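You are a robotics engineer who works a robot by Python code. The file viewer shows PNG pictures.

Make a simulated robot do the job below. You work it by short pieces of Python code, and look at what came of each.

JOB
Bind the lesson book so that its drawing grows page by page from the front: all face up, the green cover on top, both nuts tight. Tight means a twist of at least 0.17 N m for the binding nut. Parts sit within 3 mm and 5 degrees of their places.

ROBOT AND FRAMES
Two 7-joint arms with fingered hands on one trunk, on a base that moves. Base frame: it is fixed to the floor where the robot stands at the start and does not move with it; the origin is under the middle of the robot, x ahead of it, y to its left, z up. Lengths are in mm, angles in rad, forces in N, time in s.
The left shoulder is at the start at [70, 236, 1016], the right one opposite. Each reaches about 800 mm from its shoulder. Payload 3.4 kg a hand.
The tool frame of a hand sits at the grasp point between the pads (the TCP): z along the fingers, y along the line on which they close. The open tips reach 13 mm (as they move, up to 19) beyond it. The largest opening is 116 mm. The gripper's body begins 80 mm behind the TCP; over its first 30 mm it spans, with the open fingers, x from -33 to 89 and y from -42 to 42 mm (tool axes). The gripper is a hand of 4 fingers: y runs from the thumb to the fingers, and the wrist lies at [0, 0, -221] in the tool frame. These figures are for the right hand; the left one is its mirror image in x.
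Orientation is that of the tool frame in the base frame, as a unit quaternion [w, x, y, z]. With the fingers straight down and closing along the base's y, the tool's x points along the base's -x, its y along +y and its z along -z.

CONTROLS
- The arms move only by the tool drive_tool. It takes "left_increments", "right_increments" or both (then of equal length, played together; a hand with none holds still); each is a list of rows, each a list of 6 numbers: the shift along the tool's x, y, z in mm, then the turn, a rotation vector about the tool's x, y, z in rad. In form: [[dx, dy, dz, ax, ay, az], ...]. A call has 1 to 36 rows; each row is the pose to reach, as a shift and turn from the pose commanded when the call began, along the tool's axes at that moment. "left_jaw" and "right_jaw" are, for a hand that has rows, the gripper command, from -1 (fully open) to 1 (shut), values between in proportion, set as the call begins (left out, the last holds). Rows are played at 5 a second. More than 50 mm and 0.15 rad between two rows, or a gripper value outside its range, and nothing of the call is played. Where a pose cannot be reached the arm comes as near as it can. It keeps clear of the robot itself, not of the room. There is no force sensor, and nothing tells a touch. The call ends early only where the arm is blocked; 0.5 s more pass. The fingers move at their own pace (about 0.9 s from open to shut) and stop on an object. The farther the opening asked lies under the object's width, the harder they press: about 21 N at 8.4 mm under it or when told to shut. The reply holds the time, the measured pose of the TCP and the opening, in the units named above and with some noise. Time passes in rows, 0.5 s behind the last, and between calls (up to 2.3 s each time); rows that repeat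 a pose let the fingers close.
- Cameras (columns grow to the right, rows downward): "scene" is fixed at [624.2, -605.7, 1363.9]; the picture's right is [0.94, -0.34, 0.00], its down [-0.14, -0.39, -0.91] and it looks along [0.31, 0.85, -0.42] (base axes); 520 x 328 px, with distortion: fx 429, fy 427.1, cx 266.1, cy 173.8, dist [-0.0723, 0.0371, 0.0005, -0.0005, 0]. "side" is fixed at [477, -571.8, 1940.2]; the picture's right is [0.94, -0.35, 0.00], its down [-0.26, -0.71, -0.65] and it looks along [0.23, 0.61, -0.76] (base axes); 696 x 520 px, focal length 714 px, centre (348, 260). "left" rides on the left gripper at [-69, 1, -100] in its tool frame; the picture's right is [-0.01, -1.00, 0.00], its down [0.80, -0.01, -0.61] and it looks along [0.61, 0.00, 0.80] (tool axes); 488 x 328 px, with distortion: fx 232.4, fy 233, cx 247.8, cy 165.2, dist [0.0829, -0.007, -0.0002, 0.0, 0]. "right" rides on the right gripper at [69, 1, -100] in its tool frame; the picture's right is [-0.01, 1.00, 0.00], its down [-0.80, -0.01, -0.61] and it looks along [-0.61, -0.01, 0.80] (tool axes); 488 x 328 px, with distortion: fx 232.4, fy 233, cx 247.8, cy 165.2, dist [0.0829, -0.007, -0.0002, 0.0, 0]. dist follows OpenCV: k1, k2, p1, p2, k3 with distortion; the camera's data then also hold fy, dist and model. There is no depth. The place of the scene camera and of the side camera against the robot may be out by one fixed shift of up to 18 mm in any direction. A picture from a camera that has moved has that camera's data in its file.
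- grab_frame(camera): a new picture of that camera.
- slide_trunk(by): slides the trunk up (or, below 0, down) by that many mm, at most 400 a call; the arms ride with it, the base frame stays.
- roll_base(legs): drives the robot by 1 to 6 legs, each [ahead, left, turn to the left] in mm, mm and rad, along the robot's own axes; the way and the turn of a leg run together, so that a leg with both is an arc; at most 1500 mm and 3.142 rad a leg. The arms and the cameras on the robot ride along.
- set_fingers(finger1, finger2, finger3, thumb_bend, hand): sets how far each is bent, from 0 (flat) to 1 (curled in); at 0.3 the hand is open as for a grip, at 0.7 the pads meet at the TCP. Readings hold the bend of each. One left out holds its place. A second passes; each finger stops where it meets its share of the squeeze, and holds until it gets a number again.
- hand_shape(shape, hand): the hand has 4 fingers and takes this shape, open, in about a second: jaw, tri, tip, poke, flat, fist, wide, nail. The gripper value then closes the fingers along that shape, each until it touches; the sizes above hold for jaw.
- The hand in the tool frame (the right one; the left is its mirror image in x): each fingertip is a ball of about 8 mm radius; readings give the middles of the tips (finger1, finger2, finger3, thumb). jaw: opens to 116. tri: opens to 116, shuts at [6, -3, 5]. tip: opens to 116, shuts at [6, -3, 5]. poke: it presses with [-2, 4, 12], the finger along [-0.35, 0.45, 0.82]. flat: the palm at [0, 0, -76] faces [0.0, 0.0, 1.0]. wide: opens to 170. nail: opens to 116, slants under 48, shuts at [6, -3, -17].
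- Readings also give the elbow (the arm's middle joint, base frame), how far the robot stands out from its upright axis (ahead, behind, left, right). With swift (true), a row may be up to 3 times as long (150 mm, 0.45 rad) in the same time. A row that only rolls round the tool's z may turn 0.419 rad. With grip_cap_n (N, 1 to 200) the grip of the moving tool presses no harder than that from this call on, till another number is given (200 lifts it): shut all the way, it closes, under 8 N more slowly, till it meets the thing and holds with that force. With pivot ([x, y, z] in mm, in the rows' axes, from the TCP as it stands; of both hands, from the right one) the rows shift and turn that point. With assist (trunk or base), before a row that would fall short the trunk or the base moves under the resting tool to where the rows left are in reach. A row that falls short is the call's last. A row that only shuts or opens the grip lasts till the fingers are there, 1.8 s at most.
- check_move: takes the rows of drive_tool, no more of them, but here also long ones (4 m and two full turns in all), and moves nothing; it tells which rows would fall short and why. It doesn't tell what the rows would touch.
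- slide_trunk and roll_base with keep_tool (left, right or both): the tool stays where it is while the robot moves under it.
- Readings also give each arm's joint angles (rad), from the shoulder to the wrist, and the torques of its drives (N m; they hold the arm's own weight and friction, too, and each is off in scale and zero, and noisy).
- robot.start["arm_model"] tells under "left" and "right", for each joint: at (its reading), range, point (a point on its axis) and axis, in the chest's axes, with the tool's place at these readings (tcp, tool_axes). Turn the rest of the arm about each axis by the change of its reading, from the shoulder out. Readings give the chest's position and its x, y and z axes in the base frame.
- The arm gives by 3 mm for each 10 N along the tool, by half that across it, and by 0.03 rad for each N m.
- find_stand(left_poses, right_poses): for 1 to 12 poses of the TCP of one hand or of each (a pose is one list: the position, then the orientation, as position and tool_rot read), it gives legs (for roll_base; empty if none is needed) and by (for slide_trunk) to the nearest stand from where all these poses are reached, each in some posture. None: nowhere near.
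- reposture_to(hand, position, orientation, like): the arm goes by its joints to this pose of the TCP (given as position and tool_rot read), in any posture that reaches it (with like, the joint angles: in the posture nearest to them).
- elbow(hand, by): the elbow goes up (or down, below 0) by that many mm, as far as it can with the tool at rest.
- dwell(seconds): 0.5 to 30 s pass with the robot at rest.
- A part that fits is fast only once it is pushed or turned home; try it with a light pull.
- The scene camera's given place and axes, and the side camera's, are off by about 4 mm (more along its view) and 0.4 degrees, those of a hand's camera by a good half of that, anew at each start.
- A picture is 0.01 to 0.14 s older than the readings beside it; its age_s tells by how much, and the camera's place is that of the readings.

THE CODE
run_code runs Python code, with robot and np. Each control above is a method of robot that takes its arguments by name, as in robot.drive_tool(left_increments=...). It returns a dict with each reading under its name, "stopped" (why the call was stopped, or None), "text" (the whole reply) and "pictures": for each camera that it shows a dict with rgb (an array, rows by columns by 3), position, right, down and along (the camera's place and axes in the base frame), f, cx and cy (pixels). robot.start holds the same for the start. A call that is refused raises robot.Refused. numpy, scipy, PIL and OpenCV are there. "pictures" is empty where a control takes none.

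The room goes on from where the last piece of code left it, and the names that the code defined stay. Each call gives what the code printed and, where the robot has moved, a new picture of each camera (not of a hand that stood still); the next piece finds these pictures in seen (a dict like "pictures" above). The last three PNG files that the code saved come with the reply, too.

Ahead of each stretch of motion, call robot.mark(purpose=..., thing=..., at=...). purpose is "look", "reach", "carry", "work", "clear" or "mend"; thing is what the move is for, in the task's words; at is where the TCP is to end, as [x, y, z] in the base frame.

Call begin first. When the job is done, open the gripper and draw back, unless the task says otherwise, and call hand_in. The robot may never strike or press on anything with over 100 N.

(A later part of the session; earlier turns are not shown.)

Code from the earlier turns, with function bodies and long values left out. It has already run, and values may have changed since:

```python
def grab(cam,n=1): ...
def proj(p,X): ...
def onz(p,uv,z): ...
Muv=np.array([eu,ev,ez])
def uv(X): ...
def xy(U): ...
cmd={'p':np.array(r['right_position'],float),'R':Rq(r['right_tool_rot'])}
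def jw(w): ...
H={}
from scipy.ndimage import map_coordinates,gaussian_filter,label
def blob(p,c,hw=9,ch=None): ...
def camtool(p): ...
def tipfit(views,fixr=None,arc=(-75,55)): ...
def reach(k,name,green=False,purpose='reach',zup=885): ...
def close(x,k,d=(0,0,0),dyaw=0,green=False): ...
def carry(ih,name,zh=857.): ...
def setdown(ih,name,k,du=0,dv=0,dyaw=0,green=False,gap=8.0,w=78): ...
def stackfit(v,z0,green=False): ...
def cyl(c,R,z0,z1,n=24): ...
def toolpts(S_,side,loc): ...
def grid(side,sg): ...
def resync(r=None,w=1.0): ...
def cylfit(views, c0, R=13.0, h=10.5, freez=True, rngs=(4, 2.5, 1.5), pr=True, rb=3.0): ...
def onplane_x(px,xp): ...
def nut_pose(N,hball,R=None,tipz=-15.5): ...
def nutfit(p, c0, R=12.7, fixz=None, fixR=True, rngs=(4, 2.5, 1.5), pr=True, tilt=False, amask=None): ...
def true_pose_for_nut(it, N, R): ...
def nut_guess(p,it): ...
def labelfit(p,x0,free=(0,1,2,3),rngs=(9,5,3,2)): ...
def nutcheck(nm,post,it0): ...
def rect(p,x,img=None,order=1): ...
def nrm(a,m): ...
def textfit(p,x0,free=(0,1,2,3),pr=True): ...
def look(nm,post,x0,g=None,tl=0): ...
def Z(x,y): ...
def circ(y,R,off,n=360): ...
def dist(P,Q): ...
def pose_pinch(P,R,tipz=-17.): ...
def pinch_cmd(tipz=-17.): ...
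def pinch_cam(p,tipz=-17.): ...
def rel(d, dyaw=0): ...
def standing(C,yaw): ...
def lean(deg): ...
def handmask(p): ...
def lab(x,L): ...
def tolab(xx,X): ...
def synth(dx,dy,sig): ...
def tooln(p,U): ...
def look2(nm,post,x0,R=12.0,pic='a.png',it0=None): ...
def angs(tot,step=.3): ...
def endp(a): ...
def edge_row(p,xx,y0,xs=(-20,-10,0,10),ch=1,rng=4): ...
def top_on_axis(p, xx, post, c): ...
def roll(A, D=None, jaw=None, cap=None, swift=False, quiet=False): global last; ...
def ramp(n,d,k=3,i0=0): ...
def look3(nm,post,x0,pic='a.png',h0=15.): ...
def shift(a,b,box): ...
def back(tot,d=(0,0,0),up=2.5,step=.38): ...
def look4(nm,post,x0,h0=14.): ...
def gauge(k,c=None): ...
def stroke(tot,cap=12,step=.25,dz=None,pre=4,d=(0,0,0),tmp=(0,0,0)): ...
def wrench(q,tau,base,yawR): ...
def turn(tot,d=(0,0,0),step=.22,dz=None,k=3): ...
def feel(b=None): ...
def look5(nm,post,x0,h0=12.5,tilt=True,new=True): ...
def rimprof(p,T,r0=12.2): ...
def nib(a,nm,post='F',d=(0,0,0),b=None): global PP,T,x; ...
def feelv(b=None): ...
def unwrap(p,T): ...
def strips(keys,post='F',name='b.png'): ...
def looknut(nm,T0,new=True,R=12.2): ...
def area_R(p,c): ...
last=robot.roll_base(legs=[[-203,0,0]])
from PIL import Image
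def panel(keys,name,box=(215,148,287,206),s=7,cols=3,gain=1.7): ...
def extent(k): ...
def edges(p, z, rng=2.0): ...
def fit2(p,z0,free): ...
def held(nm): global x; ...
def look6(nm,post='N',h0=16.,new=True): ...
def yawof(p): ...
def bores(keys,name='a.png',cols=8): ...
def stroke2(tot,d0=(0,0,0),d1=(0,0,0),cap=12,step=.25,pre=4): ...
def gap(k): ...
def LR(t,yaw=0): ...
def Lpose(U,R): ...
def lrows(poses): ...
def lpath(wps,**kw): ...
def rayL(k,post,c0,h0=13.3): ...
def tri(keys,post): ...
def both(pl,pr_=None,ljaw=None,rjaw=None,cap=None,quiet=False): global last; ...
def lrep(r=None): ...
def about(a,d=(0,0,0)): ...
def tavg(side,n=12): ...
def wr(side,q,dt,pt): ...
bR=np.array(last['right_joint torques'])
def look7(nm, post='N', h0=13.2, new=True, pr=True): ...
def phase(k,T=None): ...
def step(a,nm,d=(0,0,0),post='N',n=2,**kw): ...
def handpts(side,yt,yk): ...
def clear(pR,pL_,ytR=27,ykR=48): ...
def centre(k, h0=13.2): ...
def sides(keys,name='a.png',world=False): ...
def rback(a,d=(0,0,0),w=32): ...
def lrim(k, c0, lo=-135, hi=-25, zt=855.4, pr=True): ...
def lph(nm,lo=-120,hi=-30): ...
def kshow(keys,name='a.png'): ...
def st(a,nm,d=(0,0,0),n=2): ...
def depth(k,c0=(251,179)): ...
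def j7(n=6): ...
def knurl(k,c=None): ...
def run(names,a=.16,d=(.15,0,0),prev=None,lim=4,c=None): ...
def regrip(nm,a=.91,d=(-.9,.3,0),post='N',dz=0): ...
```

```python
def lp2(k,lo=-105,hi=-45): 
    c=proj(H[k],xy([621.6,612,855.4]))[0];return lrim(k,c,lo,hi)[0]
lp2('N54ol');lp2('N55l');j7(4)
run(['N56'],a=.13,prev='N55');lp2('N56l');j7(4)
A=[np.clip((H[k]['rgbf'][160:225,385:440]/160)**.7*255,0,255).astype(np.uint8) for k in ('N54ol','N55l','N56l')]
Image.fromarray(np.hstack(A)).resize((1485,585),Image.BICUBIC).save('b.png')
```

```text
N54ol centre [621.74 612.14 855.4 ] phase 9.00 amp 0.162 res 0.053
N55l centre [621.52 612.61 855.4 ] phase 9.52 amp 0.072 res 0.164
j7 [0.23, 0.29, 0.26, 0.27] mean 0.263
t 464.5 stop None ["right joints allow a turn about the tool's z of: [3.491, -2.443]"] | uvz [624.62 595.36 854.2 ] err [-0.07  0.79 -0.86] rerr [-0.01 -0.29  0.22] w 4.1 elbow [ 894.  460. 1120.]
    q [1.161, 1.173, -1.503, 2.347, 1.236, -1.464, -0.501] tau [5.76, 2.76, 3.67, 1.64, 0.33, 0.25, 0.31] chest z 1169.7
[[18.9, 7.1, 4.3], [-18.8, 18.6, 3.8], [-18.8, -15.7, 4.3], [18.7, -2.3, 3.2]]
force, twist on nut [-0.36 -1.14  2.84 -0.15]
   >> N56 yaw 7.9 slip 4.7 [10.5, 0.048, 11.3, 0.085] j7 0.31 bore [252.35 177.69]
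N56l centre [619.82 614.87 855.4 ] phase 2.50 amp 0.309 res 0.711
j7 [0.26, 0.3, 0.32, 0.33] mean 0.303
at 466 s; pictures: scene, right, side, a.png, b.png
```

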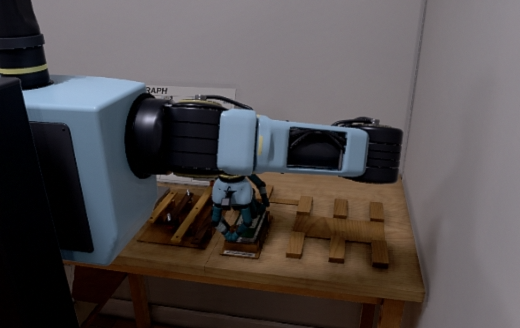

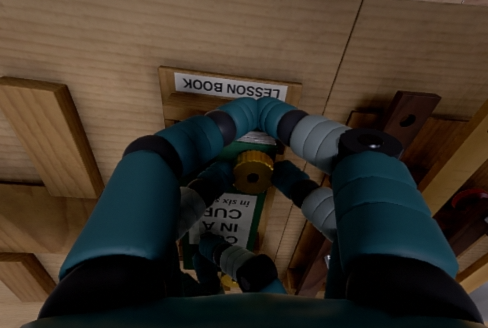

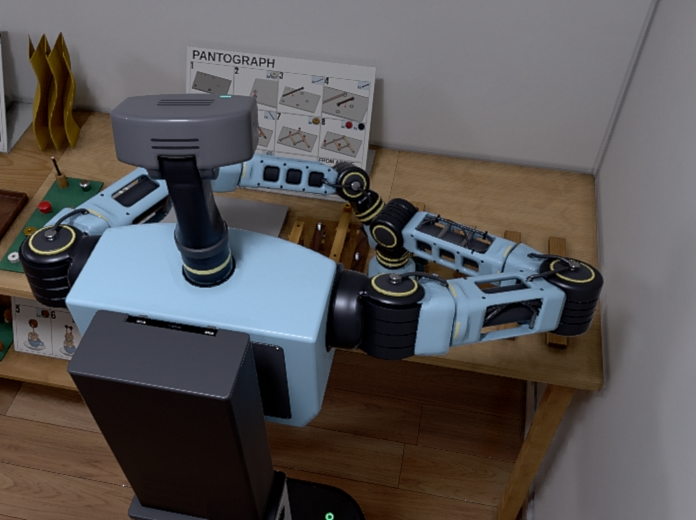

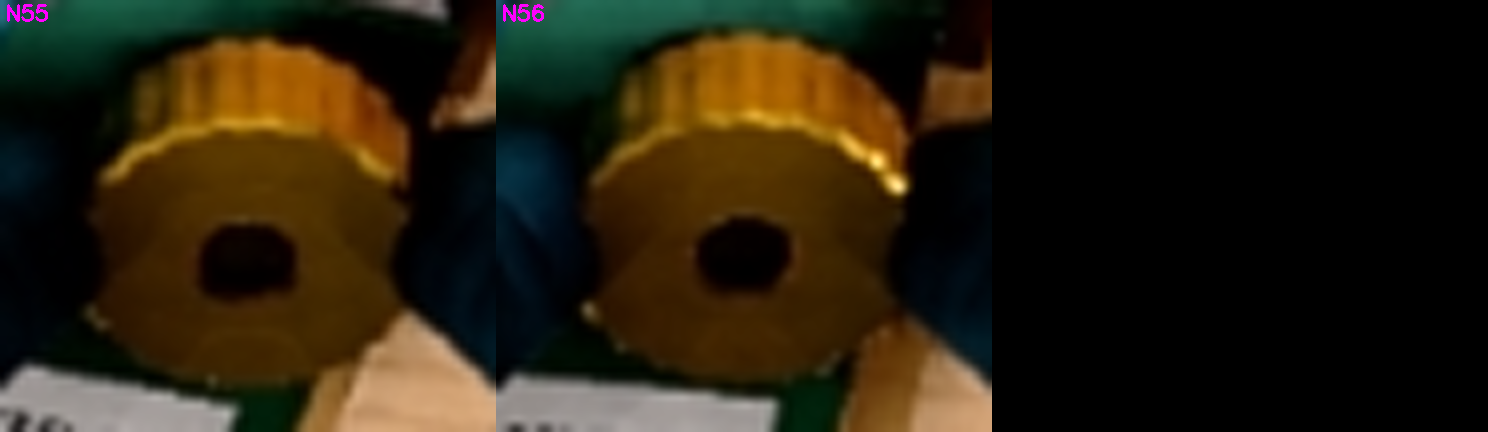

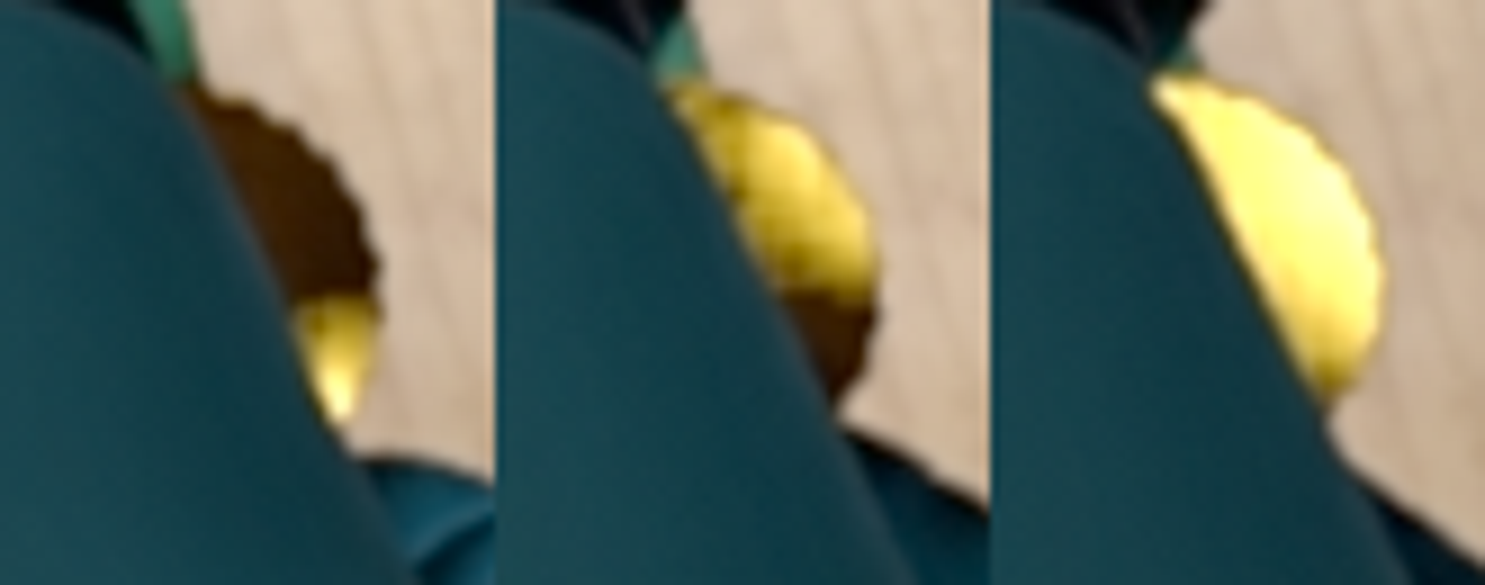

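```python
def tw(a,nm,prev,d=(0,0,0),rows=1):
    c=knurl(prev)[0];ph0=knurl(prev,c)[1];y0=yawof(H[prev])
    robot.mark(purpose='work',thing='binding nut',at=endp(a))
    f=np.arange(1,rows+1)/rows;roll(a*f,np.outer(f,d),swift=True);feel(bR);H[nm]=grab('right',12)
    cb,o,_=knurl(nm,c);dy=y0-yawof(H[nm]);print('   >>',nm,'hand turned %.1f'%dy,'nut turned (mod 15) %.1f %.1f'%(((dy-(o[0]-ph0[0]))+4)%15-4,((dy-(o[2]-ph0[2]))+4)%15-4),o,'bore',c,'->',cb)
    panel([prev,nm],'a.png',box=(222,146,284,200),s=10,cols=2,gain=2.0)
tw(.262,'N57','N56',(.2,0,0));lrep()
```

```text
t 467.4 stop None ["right joints allow a turn about the tool's z of: [3.316, -2.793]"] | uvz [619.97 596.   854.3 ] err [ 0.13  1.58 -0.76] rerr [0.05 0.04 0.24] w 4.1 elbow [ 893.  462. 1116.]
    q [1.138, 1.157, -1.48, 2.349, 1.229, -1.473, -0.229] tau [5.71, 3.65, 4.04, 1.78, 0.64, 0.37, 0.32] chest z 1169.6
[[18.9, 7.1, 4.3], [-18.8, 18.6, 3.8], [-18.8, -15.7, 4.3], [18.7, -2.3, 3.2]]
force, twist on nut [-1.01 -2.23  4.06 -0.17]
   >> N57 hand turned 14.9 nut turned (mod 15) -2.7 -3.8 [13.4, 0.024, 0.3, 0.062] bore [252.35 177.69] -> [252.78 178.31]
LEFT tcp [656.68 693.7  866.9 ] err [-1.04  0.19  6.62] rerr [-0.05  0.14  0.12] low tips [647.82 705.15 851.55] [643.37 685.95 851.11] elbow [ 259.  584. 1129.] 
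    q [1.452, -0.195, -1.89, 1.005, -0.949, 0.731, -2.48] tau [6.92, -0.43, 0.95, -1.12, -0.75, 0.3, -0.11] [[-18.2, 10.0, 3.8], [18.3, 9.4, 4.7], [18.9, -10.3, 4.8], [-19.6, -9.3, 5.5]]
at 467 s; pictures: scene, right, side, a.png
```

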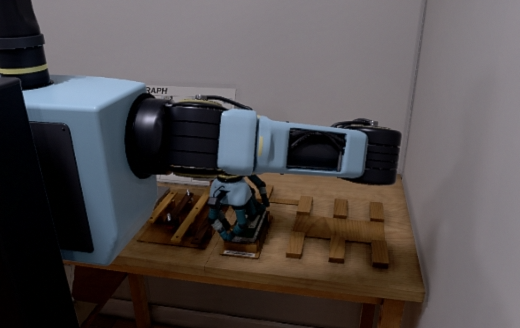

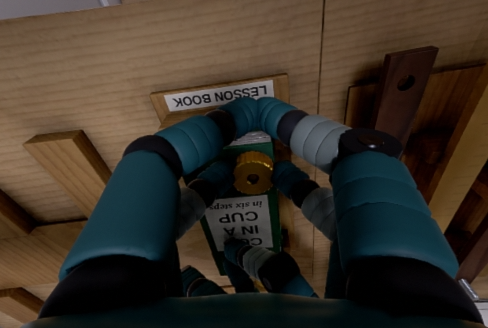

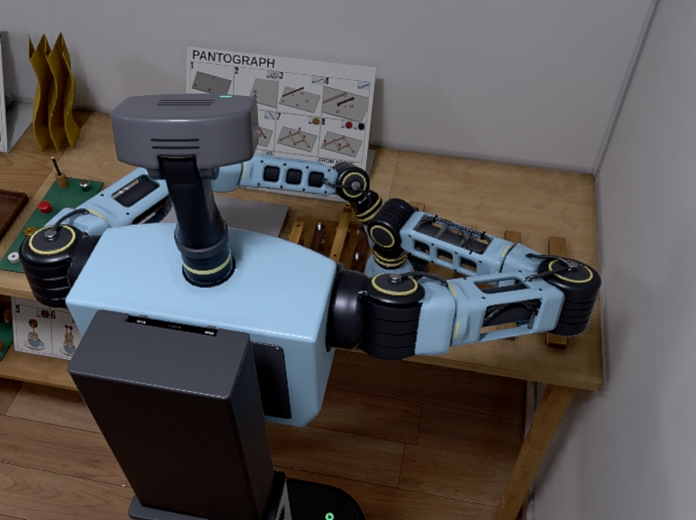

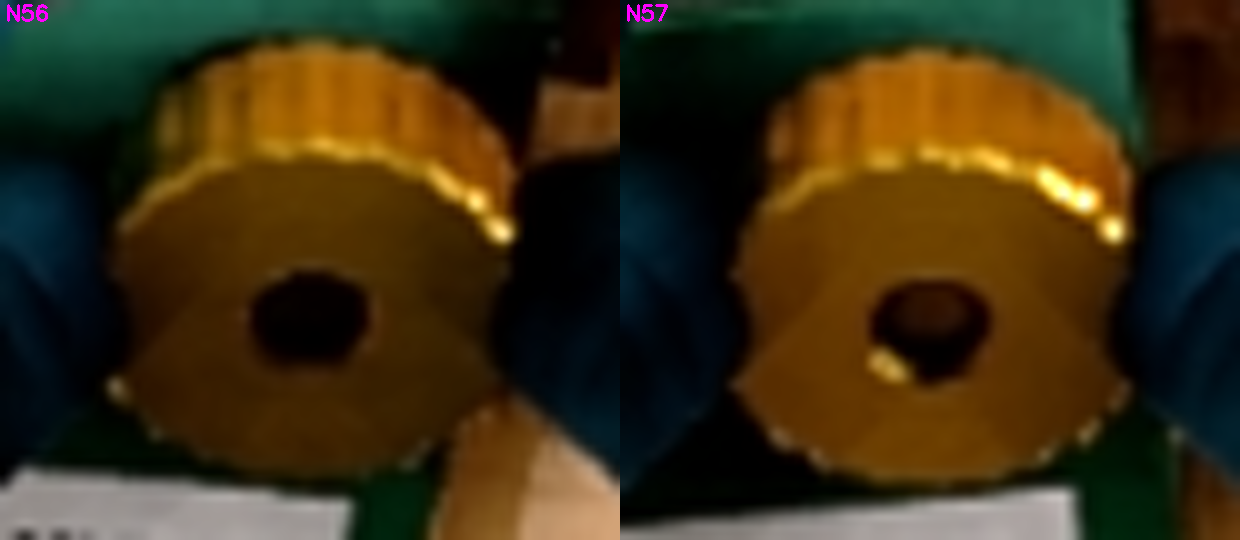

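```python
def tw(a,nm,prev,d=(0,0,0),rows=1):
    c=knurl(prev)[0];ph0=knurl(prev,c)[1];y0=yawof(H[prev])
    robot.mark(purpose='work',thing='binding nut',at=endp(a))
    f=np.arange(1,rows+1)/rows;roll(a*f,np.outer(f,d),swift=True);feel(bR);H[nm]=grab('right',12)
    cb,o,_=knurl(nm,c);dy=y0-yawof(H[nm]);print('   >>',nm,'hand turned %.1f'%dy,'slip (mod 15) %.1f %.1f'%((o[0]-ph0[0]+1.5)%15-1.5,(o[2]-ph0[2]+1.5)%15-1.5),o,'bore',c,'->',cb)
    return cb
tw(.18,'N58','N57',(.15,0,0));tw(.18,'N59','N58',(.15,0,0))
panel(['N57','N58','N59'],'a.png',box=(222,146,284,200),s=8,cols=3,gain=2.0)
```

```text
t 468.2 stop None ["right joints allow a turn about the tool's z of: [2.967, -2.967]"] | uvz [615.29 594.25 854.6 ] err [-1.3  -0.83 -0.47] rerr [ 0.09 -0.14  0.48] w 4.1 elbow [ 891.  465. 1116.]
    q [1.176, 1.148, -1.511, 2.353, 1.237, -1.471, -0.038] tau [5.92, 3.01, 2.98, 1.62, 0.66, 0.1, 0.42] chest z 1166.5
[[18.9, 7.1, 4.3], [-18.8, 18.6, 3.8], [-18.8, -15.7, 4.3], [18.7, -2.3, 3.2]]
force, twist on nut [-0.13 -2.73  2.96 -0.24]
   >> N58 hand turned 10.0 slip (mod 15) 6.5 3.4 [6.3, 0.019, 4.8, 0.078] bore [252.78 178.31] -> [253.09 179.1 ]
t 469.1 stop None ["right joints allow a turn about the tool's z of: [2.793, -3.142]"] | uvz [614.01 596.87 855.5 ] err [0.5  0.53 0.42] rerr [-0.   -0.09  0.32] w 4.1 elbow [ 889.  469. 1113.]
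    q [1.162, 1.129, -1.496, 2.344, 1.236, -1.484, 0.152] tau [5.84, 3.03, 3.64, 1.38, 0.2, 0.0, 0.43] chest z 1166.5
[[18.9, 7.1, 4.3], [-18.8, 18.6, 3.8], [-18.8, -15.7, 4.3], [18.7, -2.3, 3.2]]
force, twist on nut [ 0.78 -0.98  3.08 -0.23]
   >> N59 hand turned 10.5 slip (mod 15) 2.1 1.2 [9.4, 0.013, 6.8, 0.033] bore [253.09 179.1 ] -> [252.92 179.48]
at 469 s; pictures: scene, right, side, a.png
```

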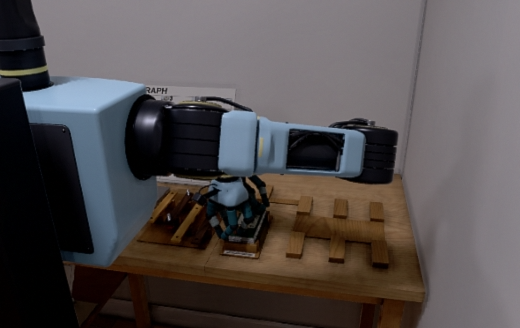

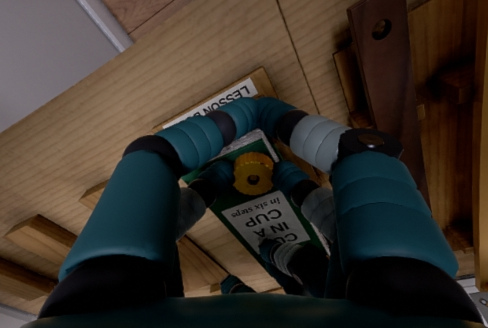

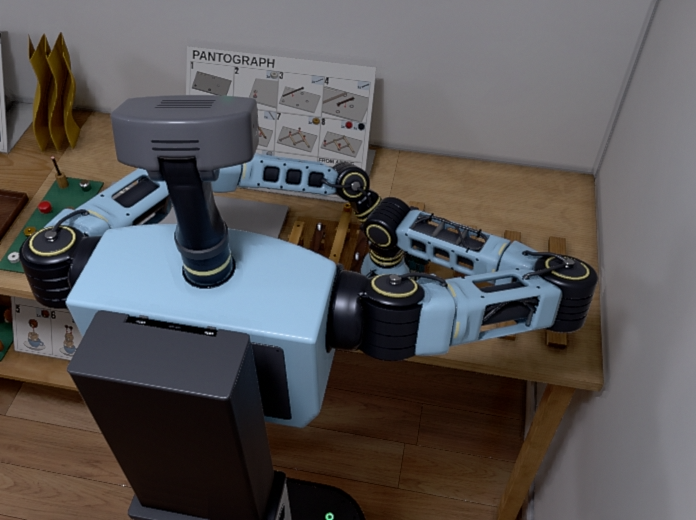

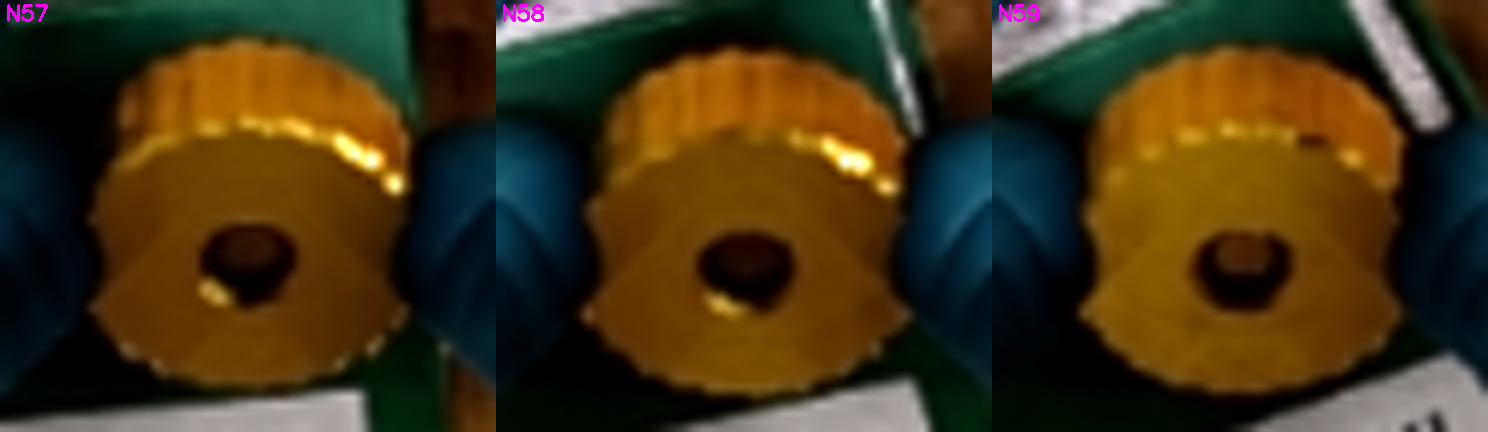

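```python
j7(4)
regrip('N60',a=.93)
prev='N60'
for nm in ('N61','N62','N63'):
    cb=tw(.18,nm,prev,(.15,0,0));prev=nm
    if abs(cb[1]-179)>3.5:break
panel(['N60','N61','N62','N63'][:int(prev[-1])+1],'a.png',box=(222,146,284,200),s=6,cols=4,gain=2.0)
```

```text
j7 [0.41, 0.41, 0.4, 0.42] mean 0.410
t 473.6 stop None ["right joints allow a turn about the tool's z of: [3.84, -2.094]"] | uvz [630.6 595.8 855.4] err [ 0.68 -0.9   0.35] rerr [ 0.12  0.06 -0.32] w 31.9 elbow [ 898.  457. 1126.]
    q [1.192, 1.197, -1.538, 2.349, 1.239, -1.436, -0.817] tau [6.74, 3.26, 3.34, 1.37, 0.09, 0.4, 0.15] chest z 1171.0
[[18.9, 24.2, 5.2], [-18.3, 23.9, 3.4], [-19.2, -23.6, 5.1], [19.1, -24.5, 5.2]]
blob [251.17 178.78] label [636.31 668.27 841.17   0.12] nut in page [-16.55 -57.05  13.2 ] top in tool [-19.33  -0.08   0.74] | pinch - top [-0.32 -0.21 -4.26]
N60ol centre [621.36 611.28 855.4 ] phase 8.59 amp 0.173 res 0.106
trim [0.25 0.24 0.  ]
t 480.1 stop None ["right joints allow a turn about the tool's z of: [3.84, -2.094]"] | uvz [630.78 596.26 855.2 ] err [ 0.61 -0.68  0.15] rerr [ 0.23  0.03 -0.24] w 5.8 elbow [ 898.  459. 1125.]
    q [1.192, 1.196, -1.539, 2.347, 1.239, -1.436, -0.82] tau [6.02, 2.15, 3.18, 1.79, 0.32, 0.67, 0.2] chest z 1171.0
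[[19.3, 6.0, 4.0], [-18.6, 17.7, 3.7], [-19.3, -15.9, 3.7], [18.8, -4.1, 2.5]]
force, twist on nut [-2.23 -0.21  1.   -0.07]
t 481.0 stop None ["right joints allow a turn about the tool's z of: [3.665, -2.269]"] | uvz [627.21 595.92 854.8 ] err [ 0.12  0.27 -0.25] rerr [ 0.3  -0.15  0.13] w 5.8 elbow [ 896.  461. 1122.]
    q [1.178, 1.18, -1.525, 2.347, 1.232, -1.45, -0.634] tau [4.57, 2.27, 3.06, 1.86, 0.8, 0.44, 0.28] chest z 1171.0
[[19.3, 6.0, 4.0], [-18.6, 17.7, 3.7], [-19.3, -15.9, 3.7], [18.8, -4.1, 2.5]]
force, twist on nut [-1.98 -2.6   0.67 -0.16]
   >> N61 hand turned 10.0 slip (mod 15) 10.6 10.2 [5.3, 0.079, 6.2, 0.114] bore [252.36 178.32] -> [252.14 177.85]
t 481.8 stop None ["right joints allow a turn about the tool's z of: [3.491, -2.618]"] | uvz [623.94 594.94 854.2 ] err [ 0.1  -0.03 -0.86] rerr [ 0.14 -0.25  0.46] w 5.8 elbow [ 896.  462. 1119.]
    q [1.164, 1.169, -1.51, 2.347, 1.23, -1.459, -0.45] tau [4.85, 1.91, 2.71, 2.21, 1.02, 0.48, 0.34] chest z 1171.0
[[19.3, 6.0, 4.0], [-18.6, 17.7, 3.7], [-19.3, -15.9, 3.7], [18.8, -4.1, 2.5]]
force, twist on nut [-2.55 -3.59  1.27 -0.23]
   >> N62 hand turned 9.9 slip (mod 15) 9.4 9.9 [14.1, 0.048, 0.5, 0.067] bore [252.14 177.85] -> [252.64 178.2 ]
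t 482.6 stop None ["right joints allow a turn about the tool's z of: [3.316, -2.793]"] | uvz [620.33 595.99 854.9 ] err [-0.19  1.08 -0.16] rerr [ 0.32 -0.4   0.72] w 5.8 elbow [ 891.  465. 1116.]
    q [1.148, 1.155, -1.496, 2.349, 1.22, -1.47, -0.262] tau [4.59, 1.86, 2.89, 2.09, 0.8, 0.54, 0.44] chest z 1171.0
[[19.3, 6.0, 4.0], [-18.6, 17.7, 3.7], [-19.3, -15.9, 3.7], [18.8, -4.1, 2.5]]
force, twist on nut [-2.57 -2.57  0.5  -0.31]
   >> N63 hand turned 10.2 slip (mod 15) 5.4 4.3 [6.1, 0.026, 6.2, 0.053] bore [252.64 178.2 ] -> [253.09 178.02]
at 483 s; pictures: scene, right, side, a.png
```

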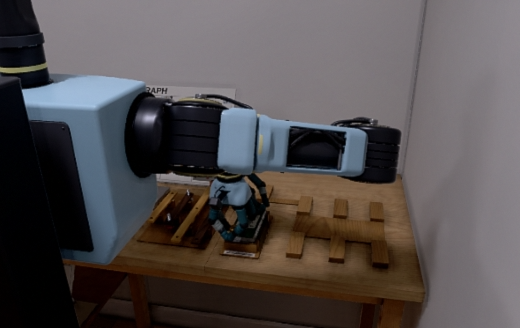

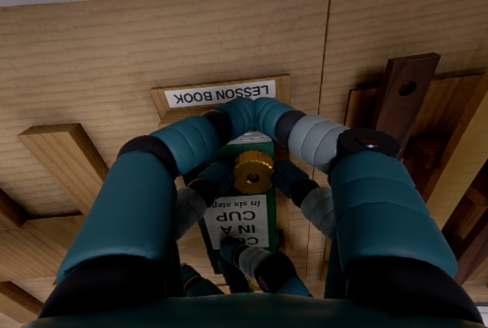

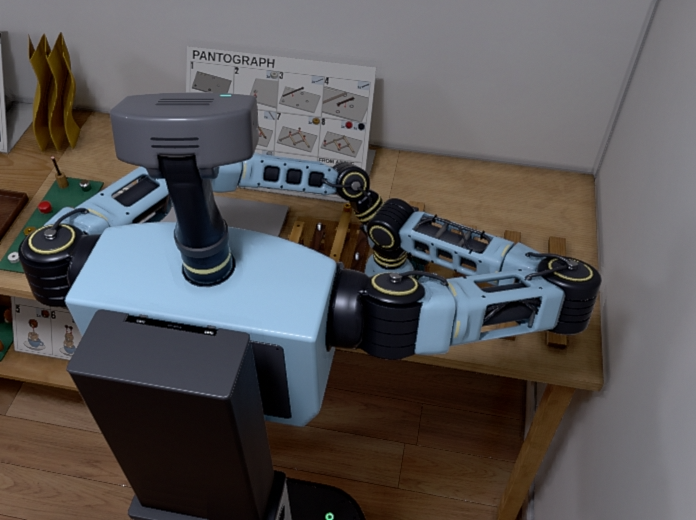

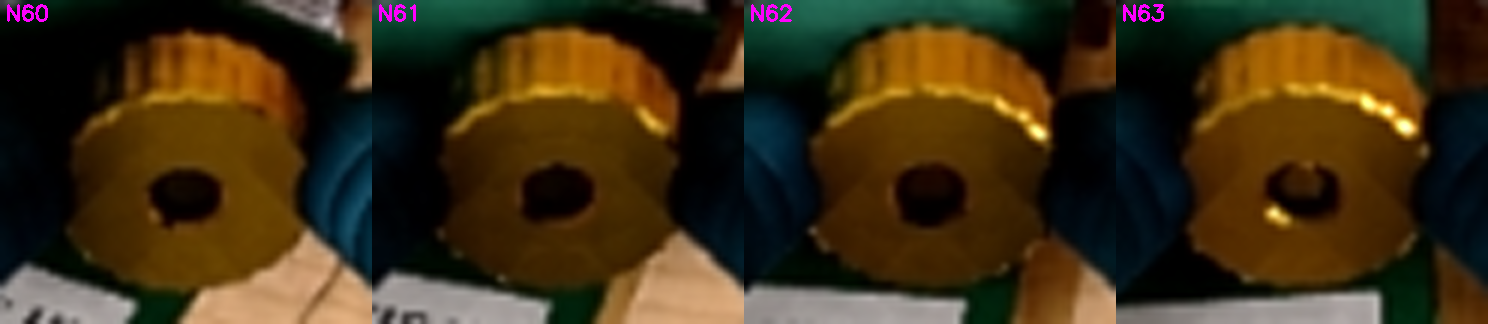

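```python
j7(5)
tw(.19,'N64','N63',(.15,0,0),rows=2);j7(5)
```

```text
j7 [0.36, 0.4, 0.4, 0.44, 0.41] mean 0.402
t 486.1 stop None ["right joints allow a turn about the tool's z of: [3.142, -2.967]"] | uvz [617.44 595.71 855.1 ] err [0.38 0.2  0.03] rerr [-0.05 -0.32  0.53] w 5.8 elbow [ 892.  469. 1115.]
    q [1.134, 1.138, -1.478, 2.342, 1.223, -1.484, -0.063] tau [5.49, 1.66, 3.78, 1.99, 0.8, 0.62, 0.37] chest z 1170.9
[[19.3, 6.0, 4.0], [-18.6, 17.7, 3.7], [-19.3, -15.9, 3.7], [18.8, -4.1, 2.5]]
force, twist on nut [-2.9  -2.48  3.17 -0.24]
   >> N64 hand turned 11.2 slip (mod 15) 5.3 3.7 [13.0, 0.016, 11.1, 0.043] bore [253.09 178.02] -> [252.98 177.83]
j7 [0.39, 0.33, 0.38, 0.4, 0.41] mean 0.382
at 489 s; pictures: scene, right, side
```

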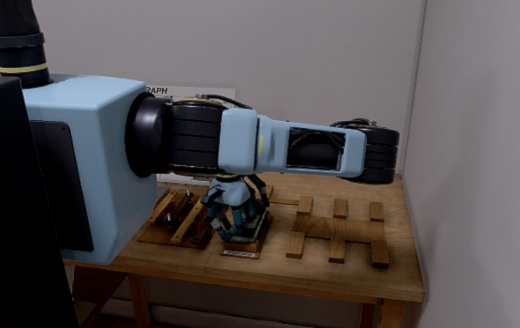

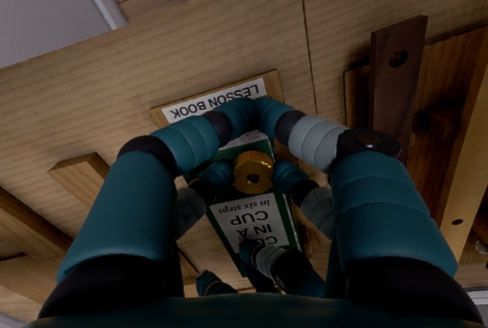

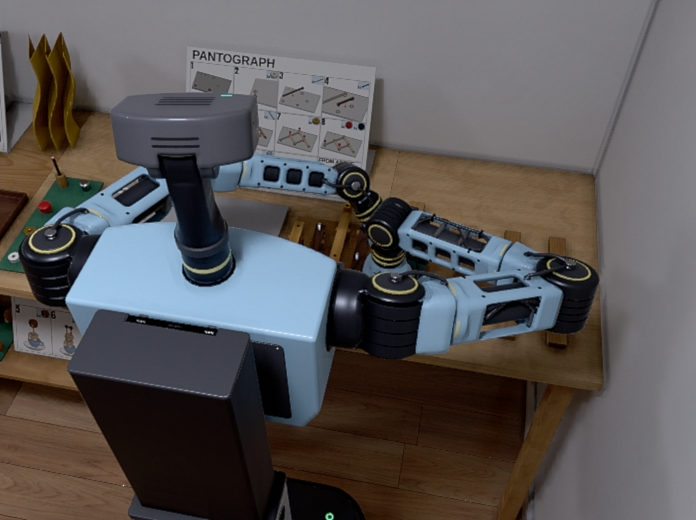

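```python
def tav(n=8):
    rs=[robot.dwell(seconds=.5) for i in range(n)];T=np.array([r['right_joint torques'] for r in rs]);print('tau',T.mean(0).round(3),'j7',T[:,6]);return T.mean(0)
tw(.19,'N65','N64',(.15,0,0));t1=tav()
robot.mark(purpose='work',thing='binding nut',at=endp(0))
roll([0],[(0,0,0)],jaw=jw(32));t0=tav()
print('force, twist let go',wrench(last['right_joint angles'],t1,t0,0));look7('N66');lph('N66');print(depth('N66'))
```

```text
t 489.5 stop None ["right joints allow a turn about the tool's z of: [2.793, -3.142]"] | uvz [613.12 593.95 854.8 ] err [-0.66 -2.84 -0.28] rerr [-0.17  0.07  0.22] w 5.8 elbow [ 887.  469. 1109.]
    q [1.115, 1.126, -1.459, 2.337, 1.223, -1.487, 0.138] tau [6.73, 3.54, 4.66, 0.82, -0.34, 0.46, 0.19] chest z 1171.9
[[19.3, 6.0, 4.0], [-18.6, 17.7, 3.7], [-19.3, -15.9, 3.7], [18.8, -4.1, 2.5]]
force, twist on nut [-0.13  2.35  2.79 -0.05]
   >> N65 hand turned 11.1 slip (mod 15) 5.8 6.4 [3.4, 0.019, 2.2, 0.045] bore [252.98 177.83] -> [252.37 181.5 ]
tau [ 7.19  3.31  4.25  0.94 -0.45  0.46  0.24] j7 [0.21 0.28 0.23 0.19 0.27 0.27 0.22 0.28]
t 494.6 stop None ["right joints allow a turn about the tool's z of: [2.793, -3.142]"] | uvz [612.14 595.7  855.5 ] err [-1.64 -1.09  0.42] rerr [-0.09  0.15 -0.03] w 31.8 elbow [ 887.  469. 1109.]
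    q [1.117, 1.126, -1.459, 2.339, 1.223, -1.487, 0.14] tau [6.31, 3.66, 3.43, 2.18, 0.37, 0.05, 0.2] chest z 1171.0
[[19.0, 23.7, 5.0], [-18.7, 23.8, 5.3], [-18.1, -25.1, 3.8], [18.8, -22.8, 5.1]]
tau [6.23 2.83 3.44 1.74 0.25 0.41 0.2 ] j7 [0.21 0.24 0.25 0.19 0.13 0.25 0.17 0.18]
force, twist let go [ 0.84  3.21  0.2  -0.05]
blob [252.39 179.4 ] label [634.41 669.66 842.34  -0.13] nut in page [-16.53 -56.66  13.2 ] top in tool [-19.42   0.61   0.3 ] | pinch - top [ 0.21 -0.29 -4.7 ]
N66l centre [625.9  615.64 855.4 ] phase 14.82 amp 0.074 res 0.721
5.05
at 499 s; pictures: scene, right, side, a.png
```

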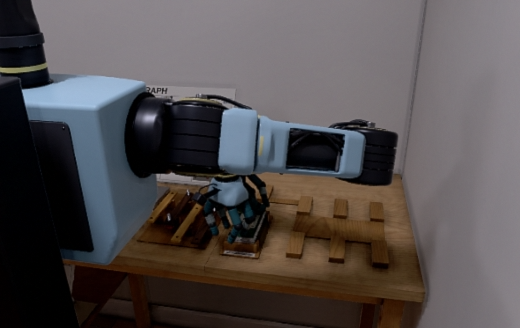

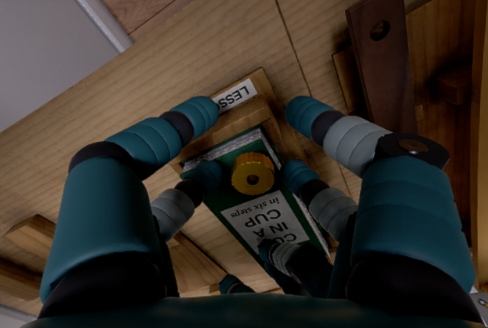

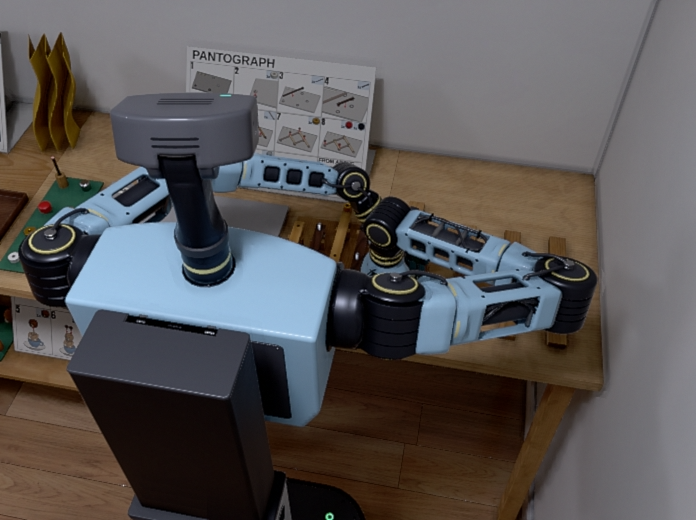

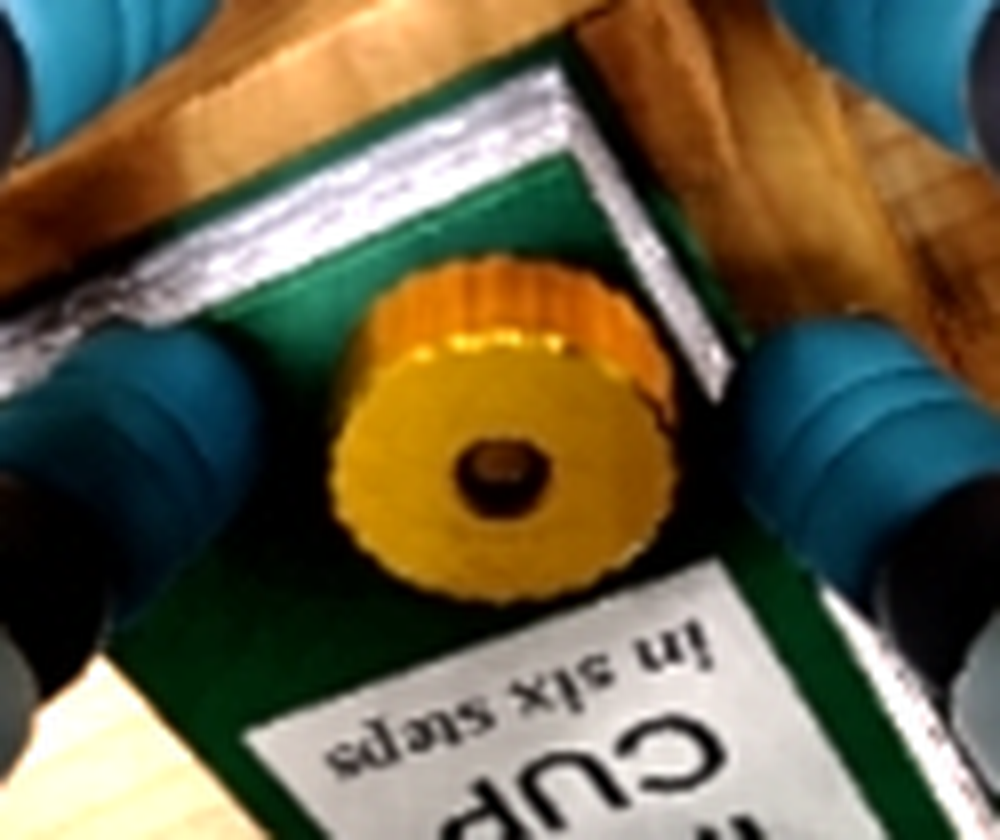

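```python
A=-angs(.93,.3);robot.mark(purpose='work',thing='binding nut',at=endp(-.93))
roll(A,ramp(len(A),(-.8,0,0),3),swift=True);look7('N67');lph('N67')
c=blob(H['N67'],(252,179),10,ch=1)[0];e=uv(cmd['R']@np.array([-(c[1]-178.6)*.75,(c[0]-251.9)*.565,0]))*.8;e[2]=0;print('trim',e)
robot.mark(purpose='work',thing='binding nut',at=endp(0))
roll(np.zeros(7),ramp(7,e,1),jaw=jw(5),cap=200);feel(bR);H['N68']=grab('right',12);panel(['N67','N68'],'a.png',box=(212,146,294,206),s=8,cols=2,gain=2.0)
```

```text
t 500.4 stop None ["right joints allow a turn about the tool's z of: [3.84, -2.094]"] | uvz [628.48 597.3  855.6 ] err [-1.82  0.28  0.55] rerr [ 0.01  0.1  -0.08] w 31.7 elbow [ 896.  458. 1121.]
    q [1.183, 1.19, -1.524, 2.344, 1.244, -1.447, -0.834] tau [5.79, 3.19, 3.06, 1.18, -0.02, 0.34, 0.16] chest z 1169.4
[[19.0, 23.7, 5.0], [-18.7, 23.8, 5.3], [-18.9, -24.1, 4.0], [19.2, -23.9, 5.7]]
blob [250.29 176.95] label [637.06 669.02 840.7    0.01] nut in page [-16.56 -57.19  13.2 ] top in tool [-18.42  -0.58   1.28] | pinch - top [-1.15  0.38 -3.72]
N67l centre [620.44 611.88 855.4 ] phase 3.21 amp 0.137 res 0.109
trim [ 1.08 -0.57  0.  ]
t 501.9 stop None ["right joints allow a turn about the tool's z of: [3.84, -2.094]"] | uvz [630.84 597.48 854.7 ] err [-0.54  1.03 -0.35] rerr [ 0.23  0.03 -0.08] w 12.5 elbow [ 897.  455. 1121.]
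    q [1.182, 1.194, -1.524, 2.346, 1.243, -1.445, -0.834] tau [5.54, 4.1, 3.05, 1.6, 0.45, -0.07, 0.14] chest z 1169.4
[[19.0, 3.8, 1.7], [-19.6, 17.3, 5.4], [-19.3, -17.5, 3.8], [19.0, -6.8, 1.9]]
force, twist on nut [ 1.27 -2.24  2.53  0.03]
at 502 s; pictures: scene, right, side, a.png
```

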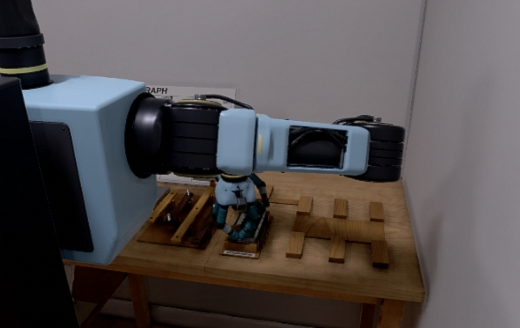

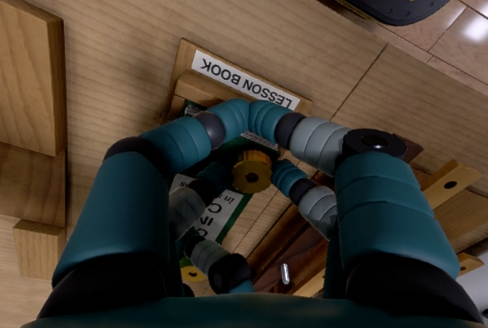

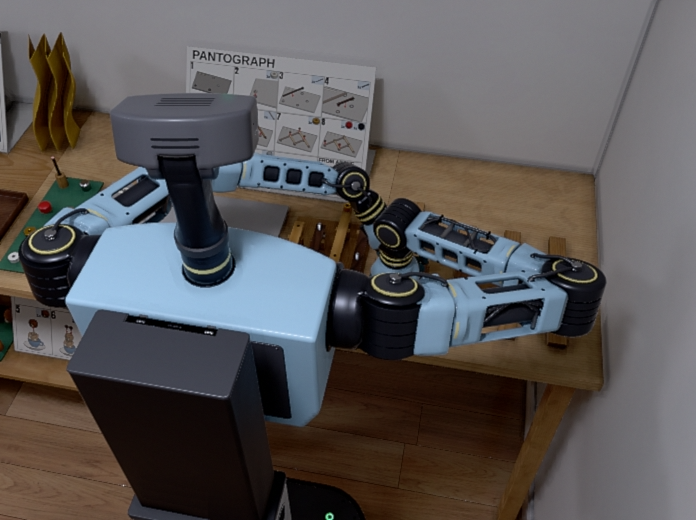

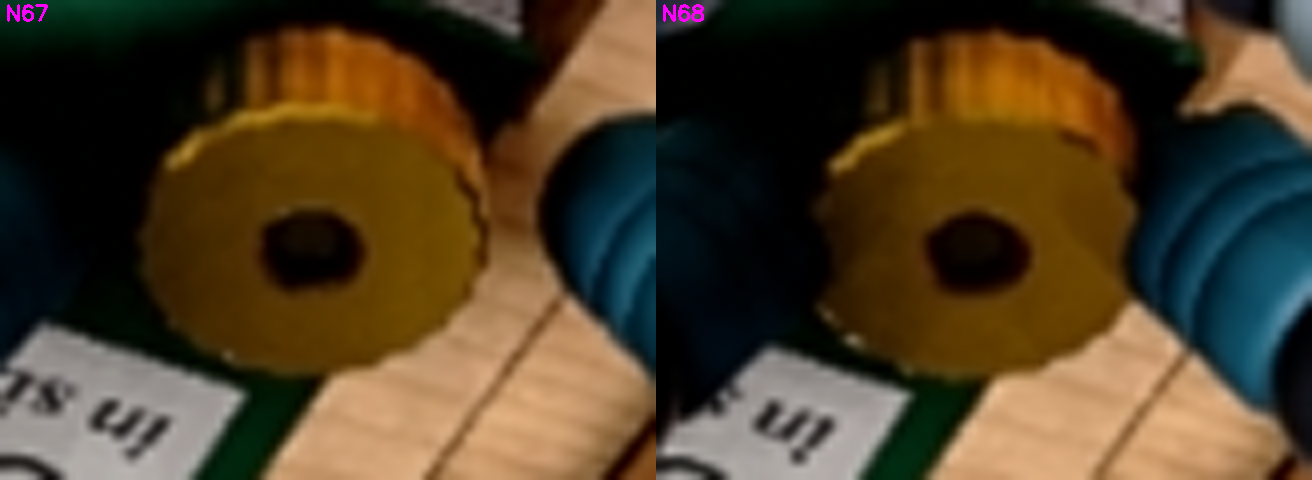

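```python
robot.mark(purpose='work',thing='binding nut',at=endp(.43))
A=np.r_[0,0,0,0,angs(.43,.14)];roll(A,np.outer(A/.43,(.2,-.3,0)),jaw=1);H['N69']=grab('right',12)
def slip(prev,nm):
    c=knurl(prev)[0];a=knurl(prev,c)[1];cb,o,_=knurl(nm,c);dy=yawof(H[prev])-yawof(H[nm])
    print('   >>',nm,'hand turned %.1f'%dy,'nut turned (mod 15) %.1f %.1f'%((dy-o[0]+a[0]+3)%15-3,(dy-o[2]+a[2]+3)%15-3),o,'bore',c,'->',cb)
slip('N68','N69');t1=tav();print(wrench(last['right_joint angles'],t1,t0,0))
```

```text
t 509.5 stop None ["right joints allow a turn about the tool's z of: [3.316, -2.618]"] | uvz [621.68 593.65 854.1 ] err [-1.94 -0.37 -0.96] rerr [ 0.09 -0.1   0.46] w 13.0 elbow [ 895.  464. 1119.]
    q [1.147, 1.169, -1.491, 2.354, 1.227, -1.468, -0.386] tau [7.21, 4.32, 4.29, 0.62, -0.27, 0.1, 0.48] chest z 1169.4
[[19.0, 3.8, 1.7], [-19.6, 17.3, 5.4], [-19.3, -17.5, 3.8], [19.0, -6.8, 1.9]]
   >> N69 hand turned 24.2 nut turned (mod 15) 4.9 4.8 [8.8, 0.038, 9.7, 0.074] bore [251.5  177.38] -> [251.6  179.28]
tau [ 7.57  3.79  4.92  0.28 -0.83  0.28  0.34] j7 [0.41 0.48 0.38 0.25 0.25 0.27 0.34 0.31]
[ 2.34  4.59  0.97 -0.08]
at 515 s; pictures: scene, right, side
```

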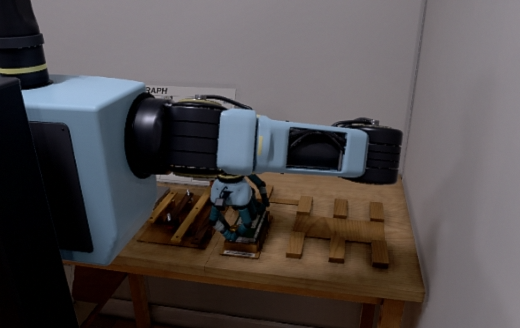

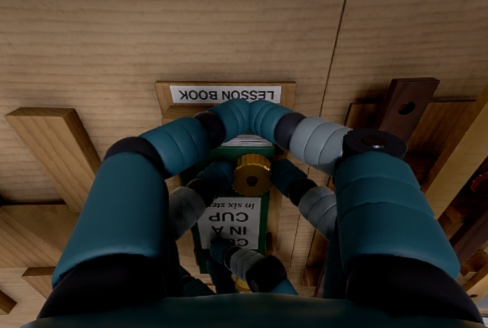

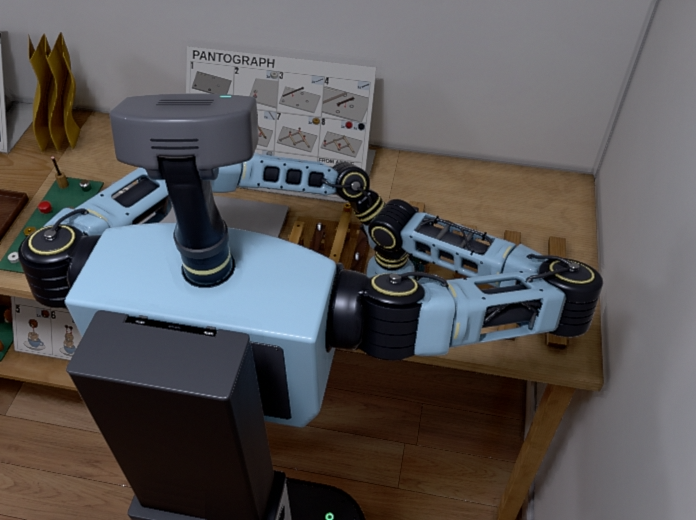

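```python
H['N70']=grab('right',12);slip('N69','N70');r=robot.dwell(seconds=.5);print(r['right_fingertips'],uv(r['right_position'])-uv(cmd['p']));panel(['N68','N69','N70'],'a.png',box=(222,146,284,206),s=8,cols=3,gain=2.0)
```

```text
>> N70 hand turned 0.4 nut turned (mod 15) -1.3 -1.3 [10.8, 0.042, 11.7, 0.072] bore [251.6  179.28] -> [251.75 180.82]
[[19.0, 3.8, 1.7], [-19.6, 17.3, 5.4], [-19.3, -17.5, 3.8], [19.0, -6.8, 1.9]] [-0.32 -1.83  0.24]
at 519 s; pictures: scene, side, a.png
```

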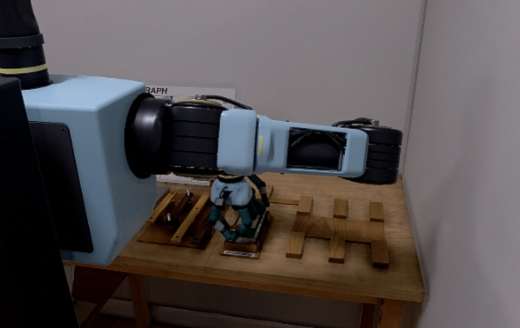

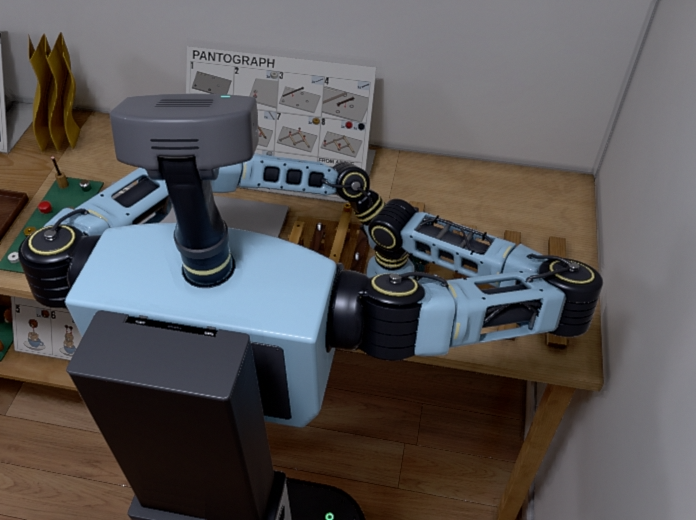

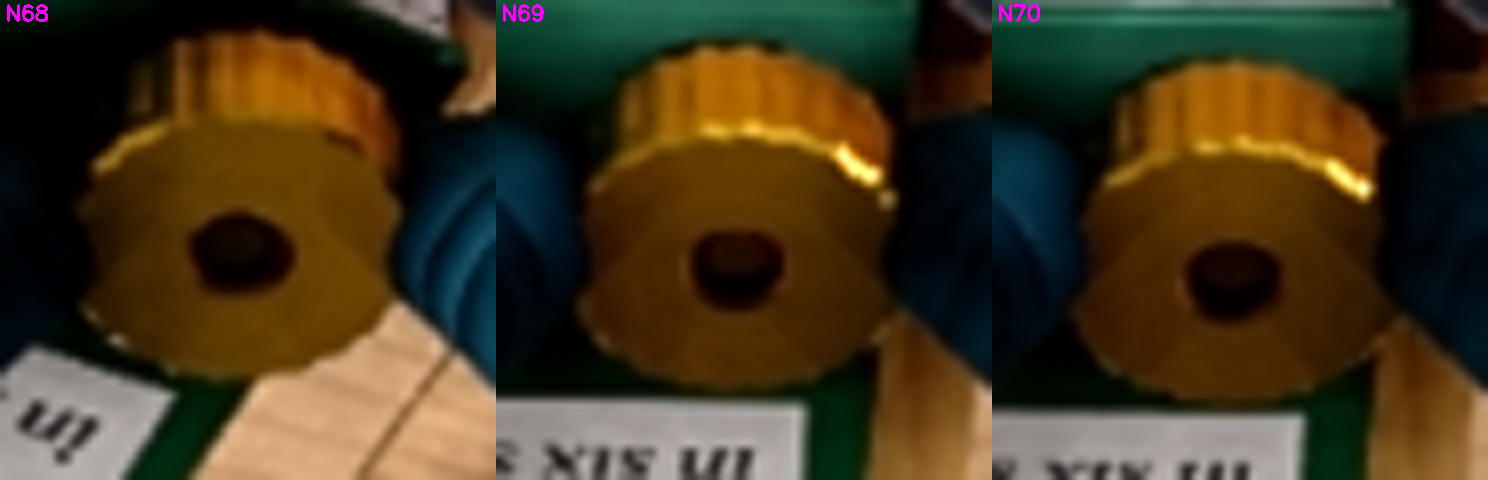

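```python
robot.mark(purpose='work',thing='binding nut',at=endp(.33))
A=angs(.33,.14);roll(A,np.outer(A/.33,(.5,.8,0)));H['N71']=grab('right',12);slip('N70','N71');t1=tav(4);print(wrench(last['right_joint angles'],t1,t0,0))
```

```text
t 520.2 stop None ["right joints allow a turn about the tool's z of: [2.967, -2.967]"] | uvz [616.24 594.61 854.8 ] err [-1.58 -0.94 -0.27] rerr [-0.12  0.16 -0.03] w 13.0 elbow [ 891.  465. 1116.]
    q [1.129, 1.143, -1.482, 2.342, 1.22, -1.47, -0.037] tau [7.17, 4.54, 4.76, 0.18, -0.85, 0.31, 0.38] chest z 1173.2
[[19.0, 3.8, 1.7], [-19.6, 17.3, 5.4], [-19.2, -16.2, 4.6], [19.0, -6.8, 1.9]]
   >> N71 hand turned 18.9 nut turned (mod 15) 11.9 -0.5 [3.3, 0.022, 1.5, 0.065] bore [251.75 180.82] -> [252.09 179.81]
tau [ 8.02  3.67  4.77  0.63 -0.67  0.21  0.3 ] j7 [0.31 0.36 0.28 0.26]
[ 2.32  3.68  2.28 -0.08]
at 524 s; pictures: scene, right, side
```

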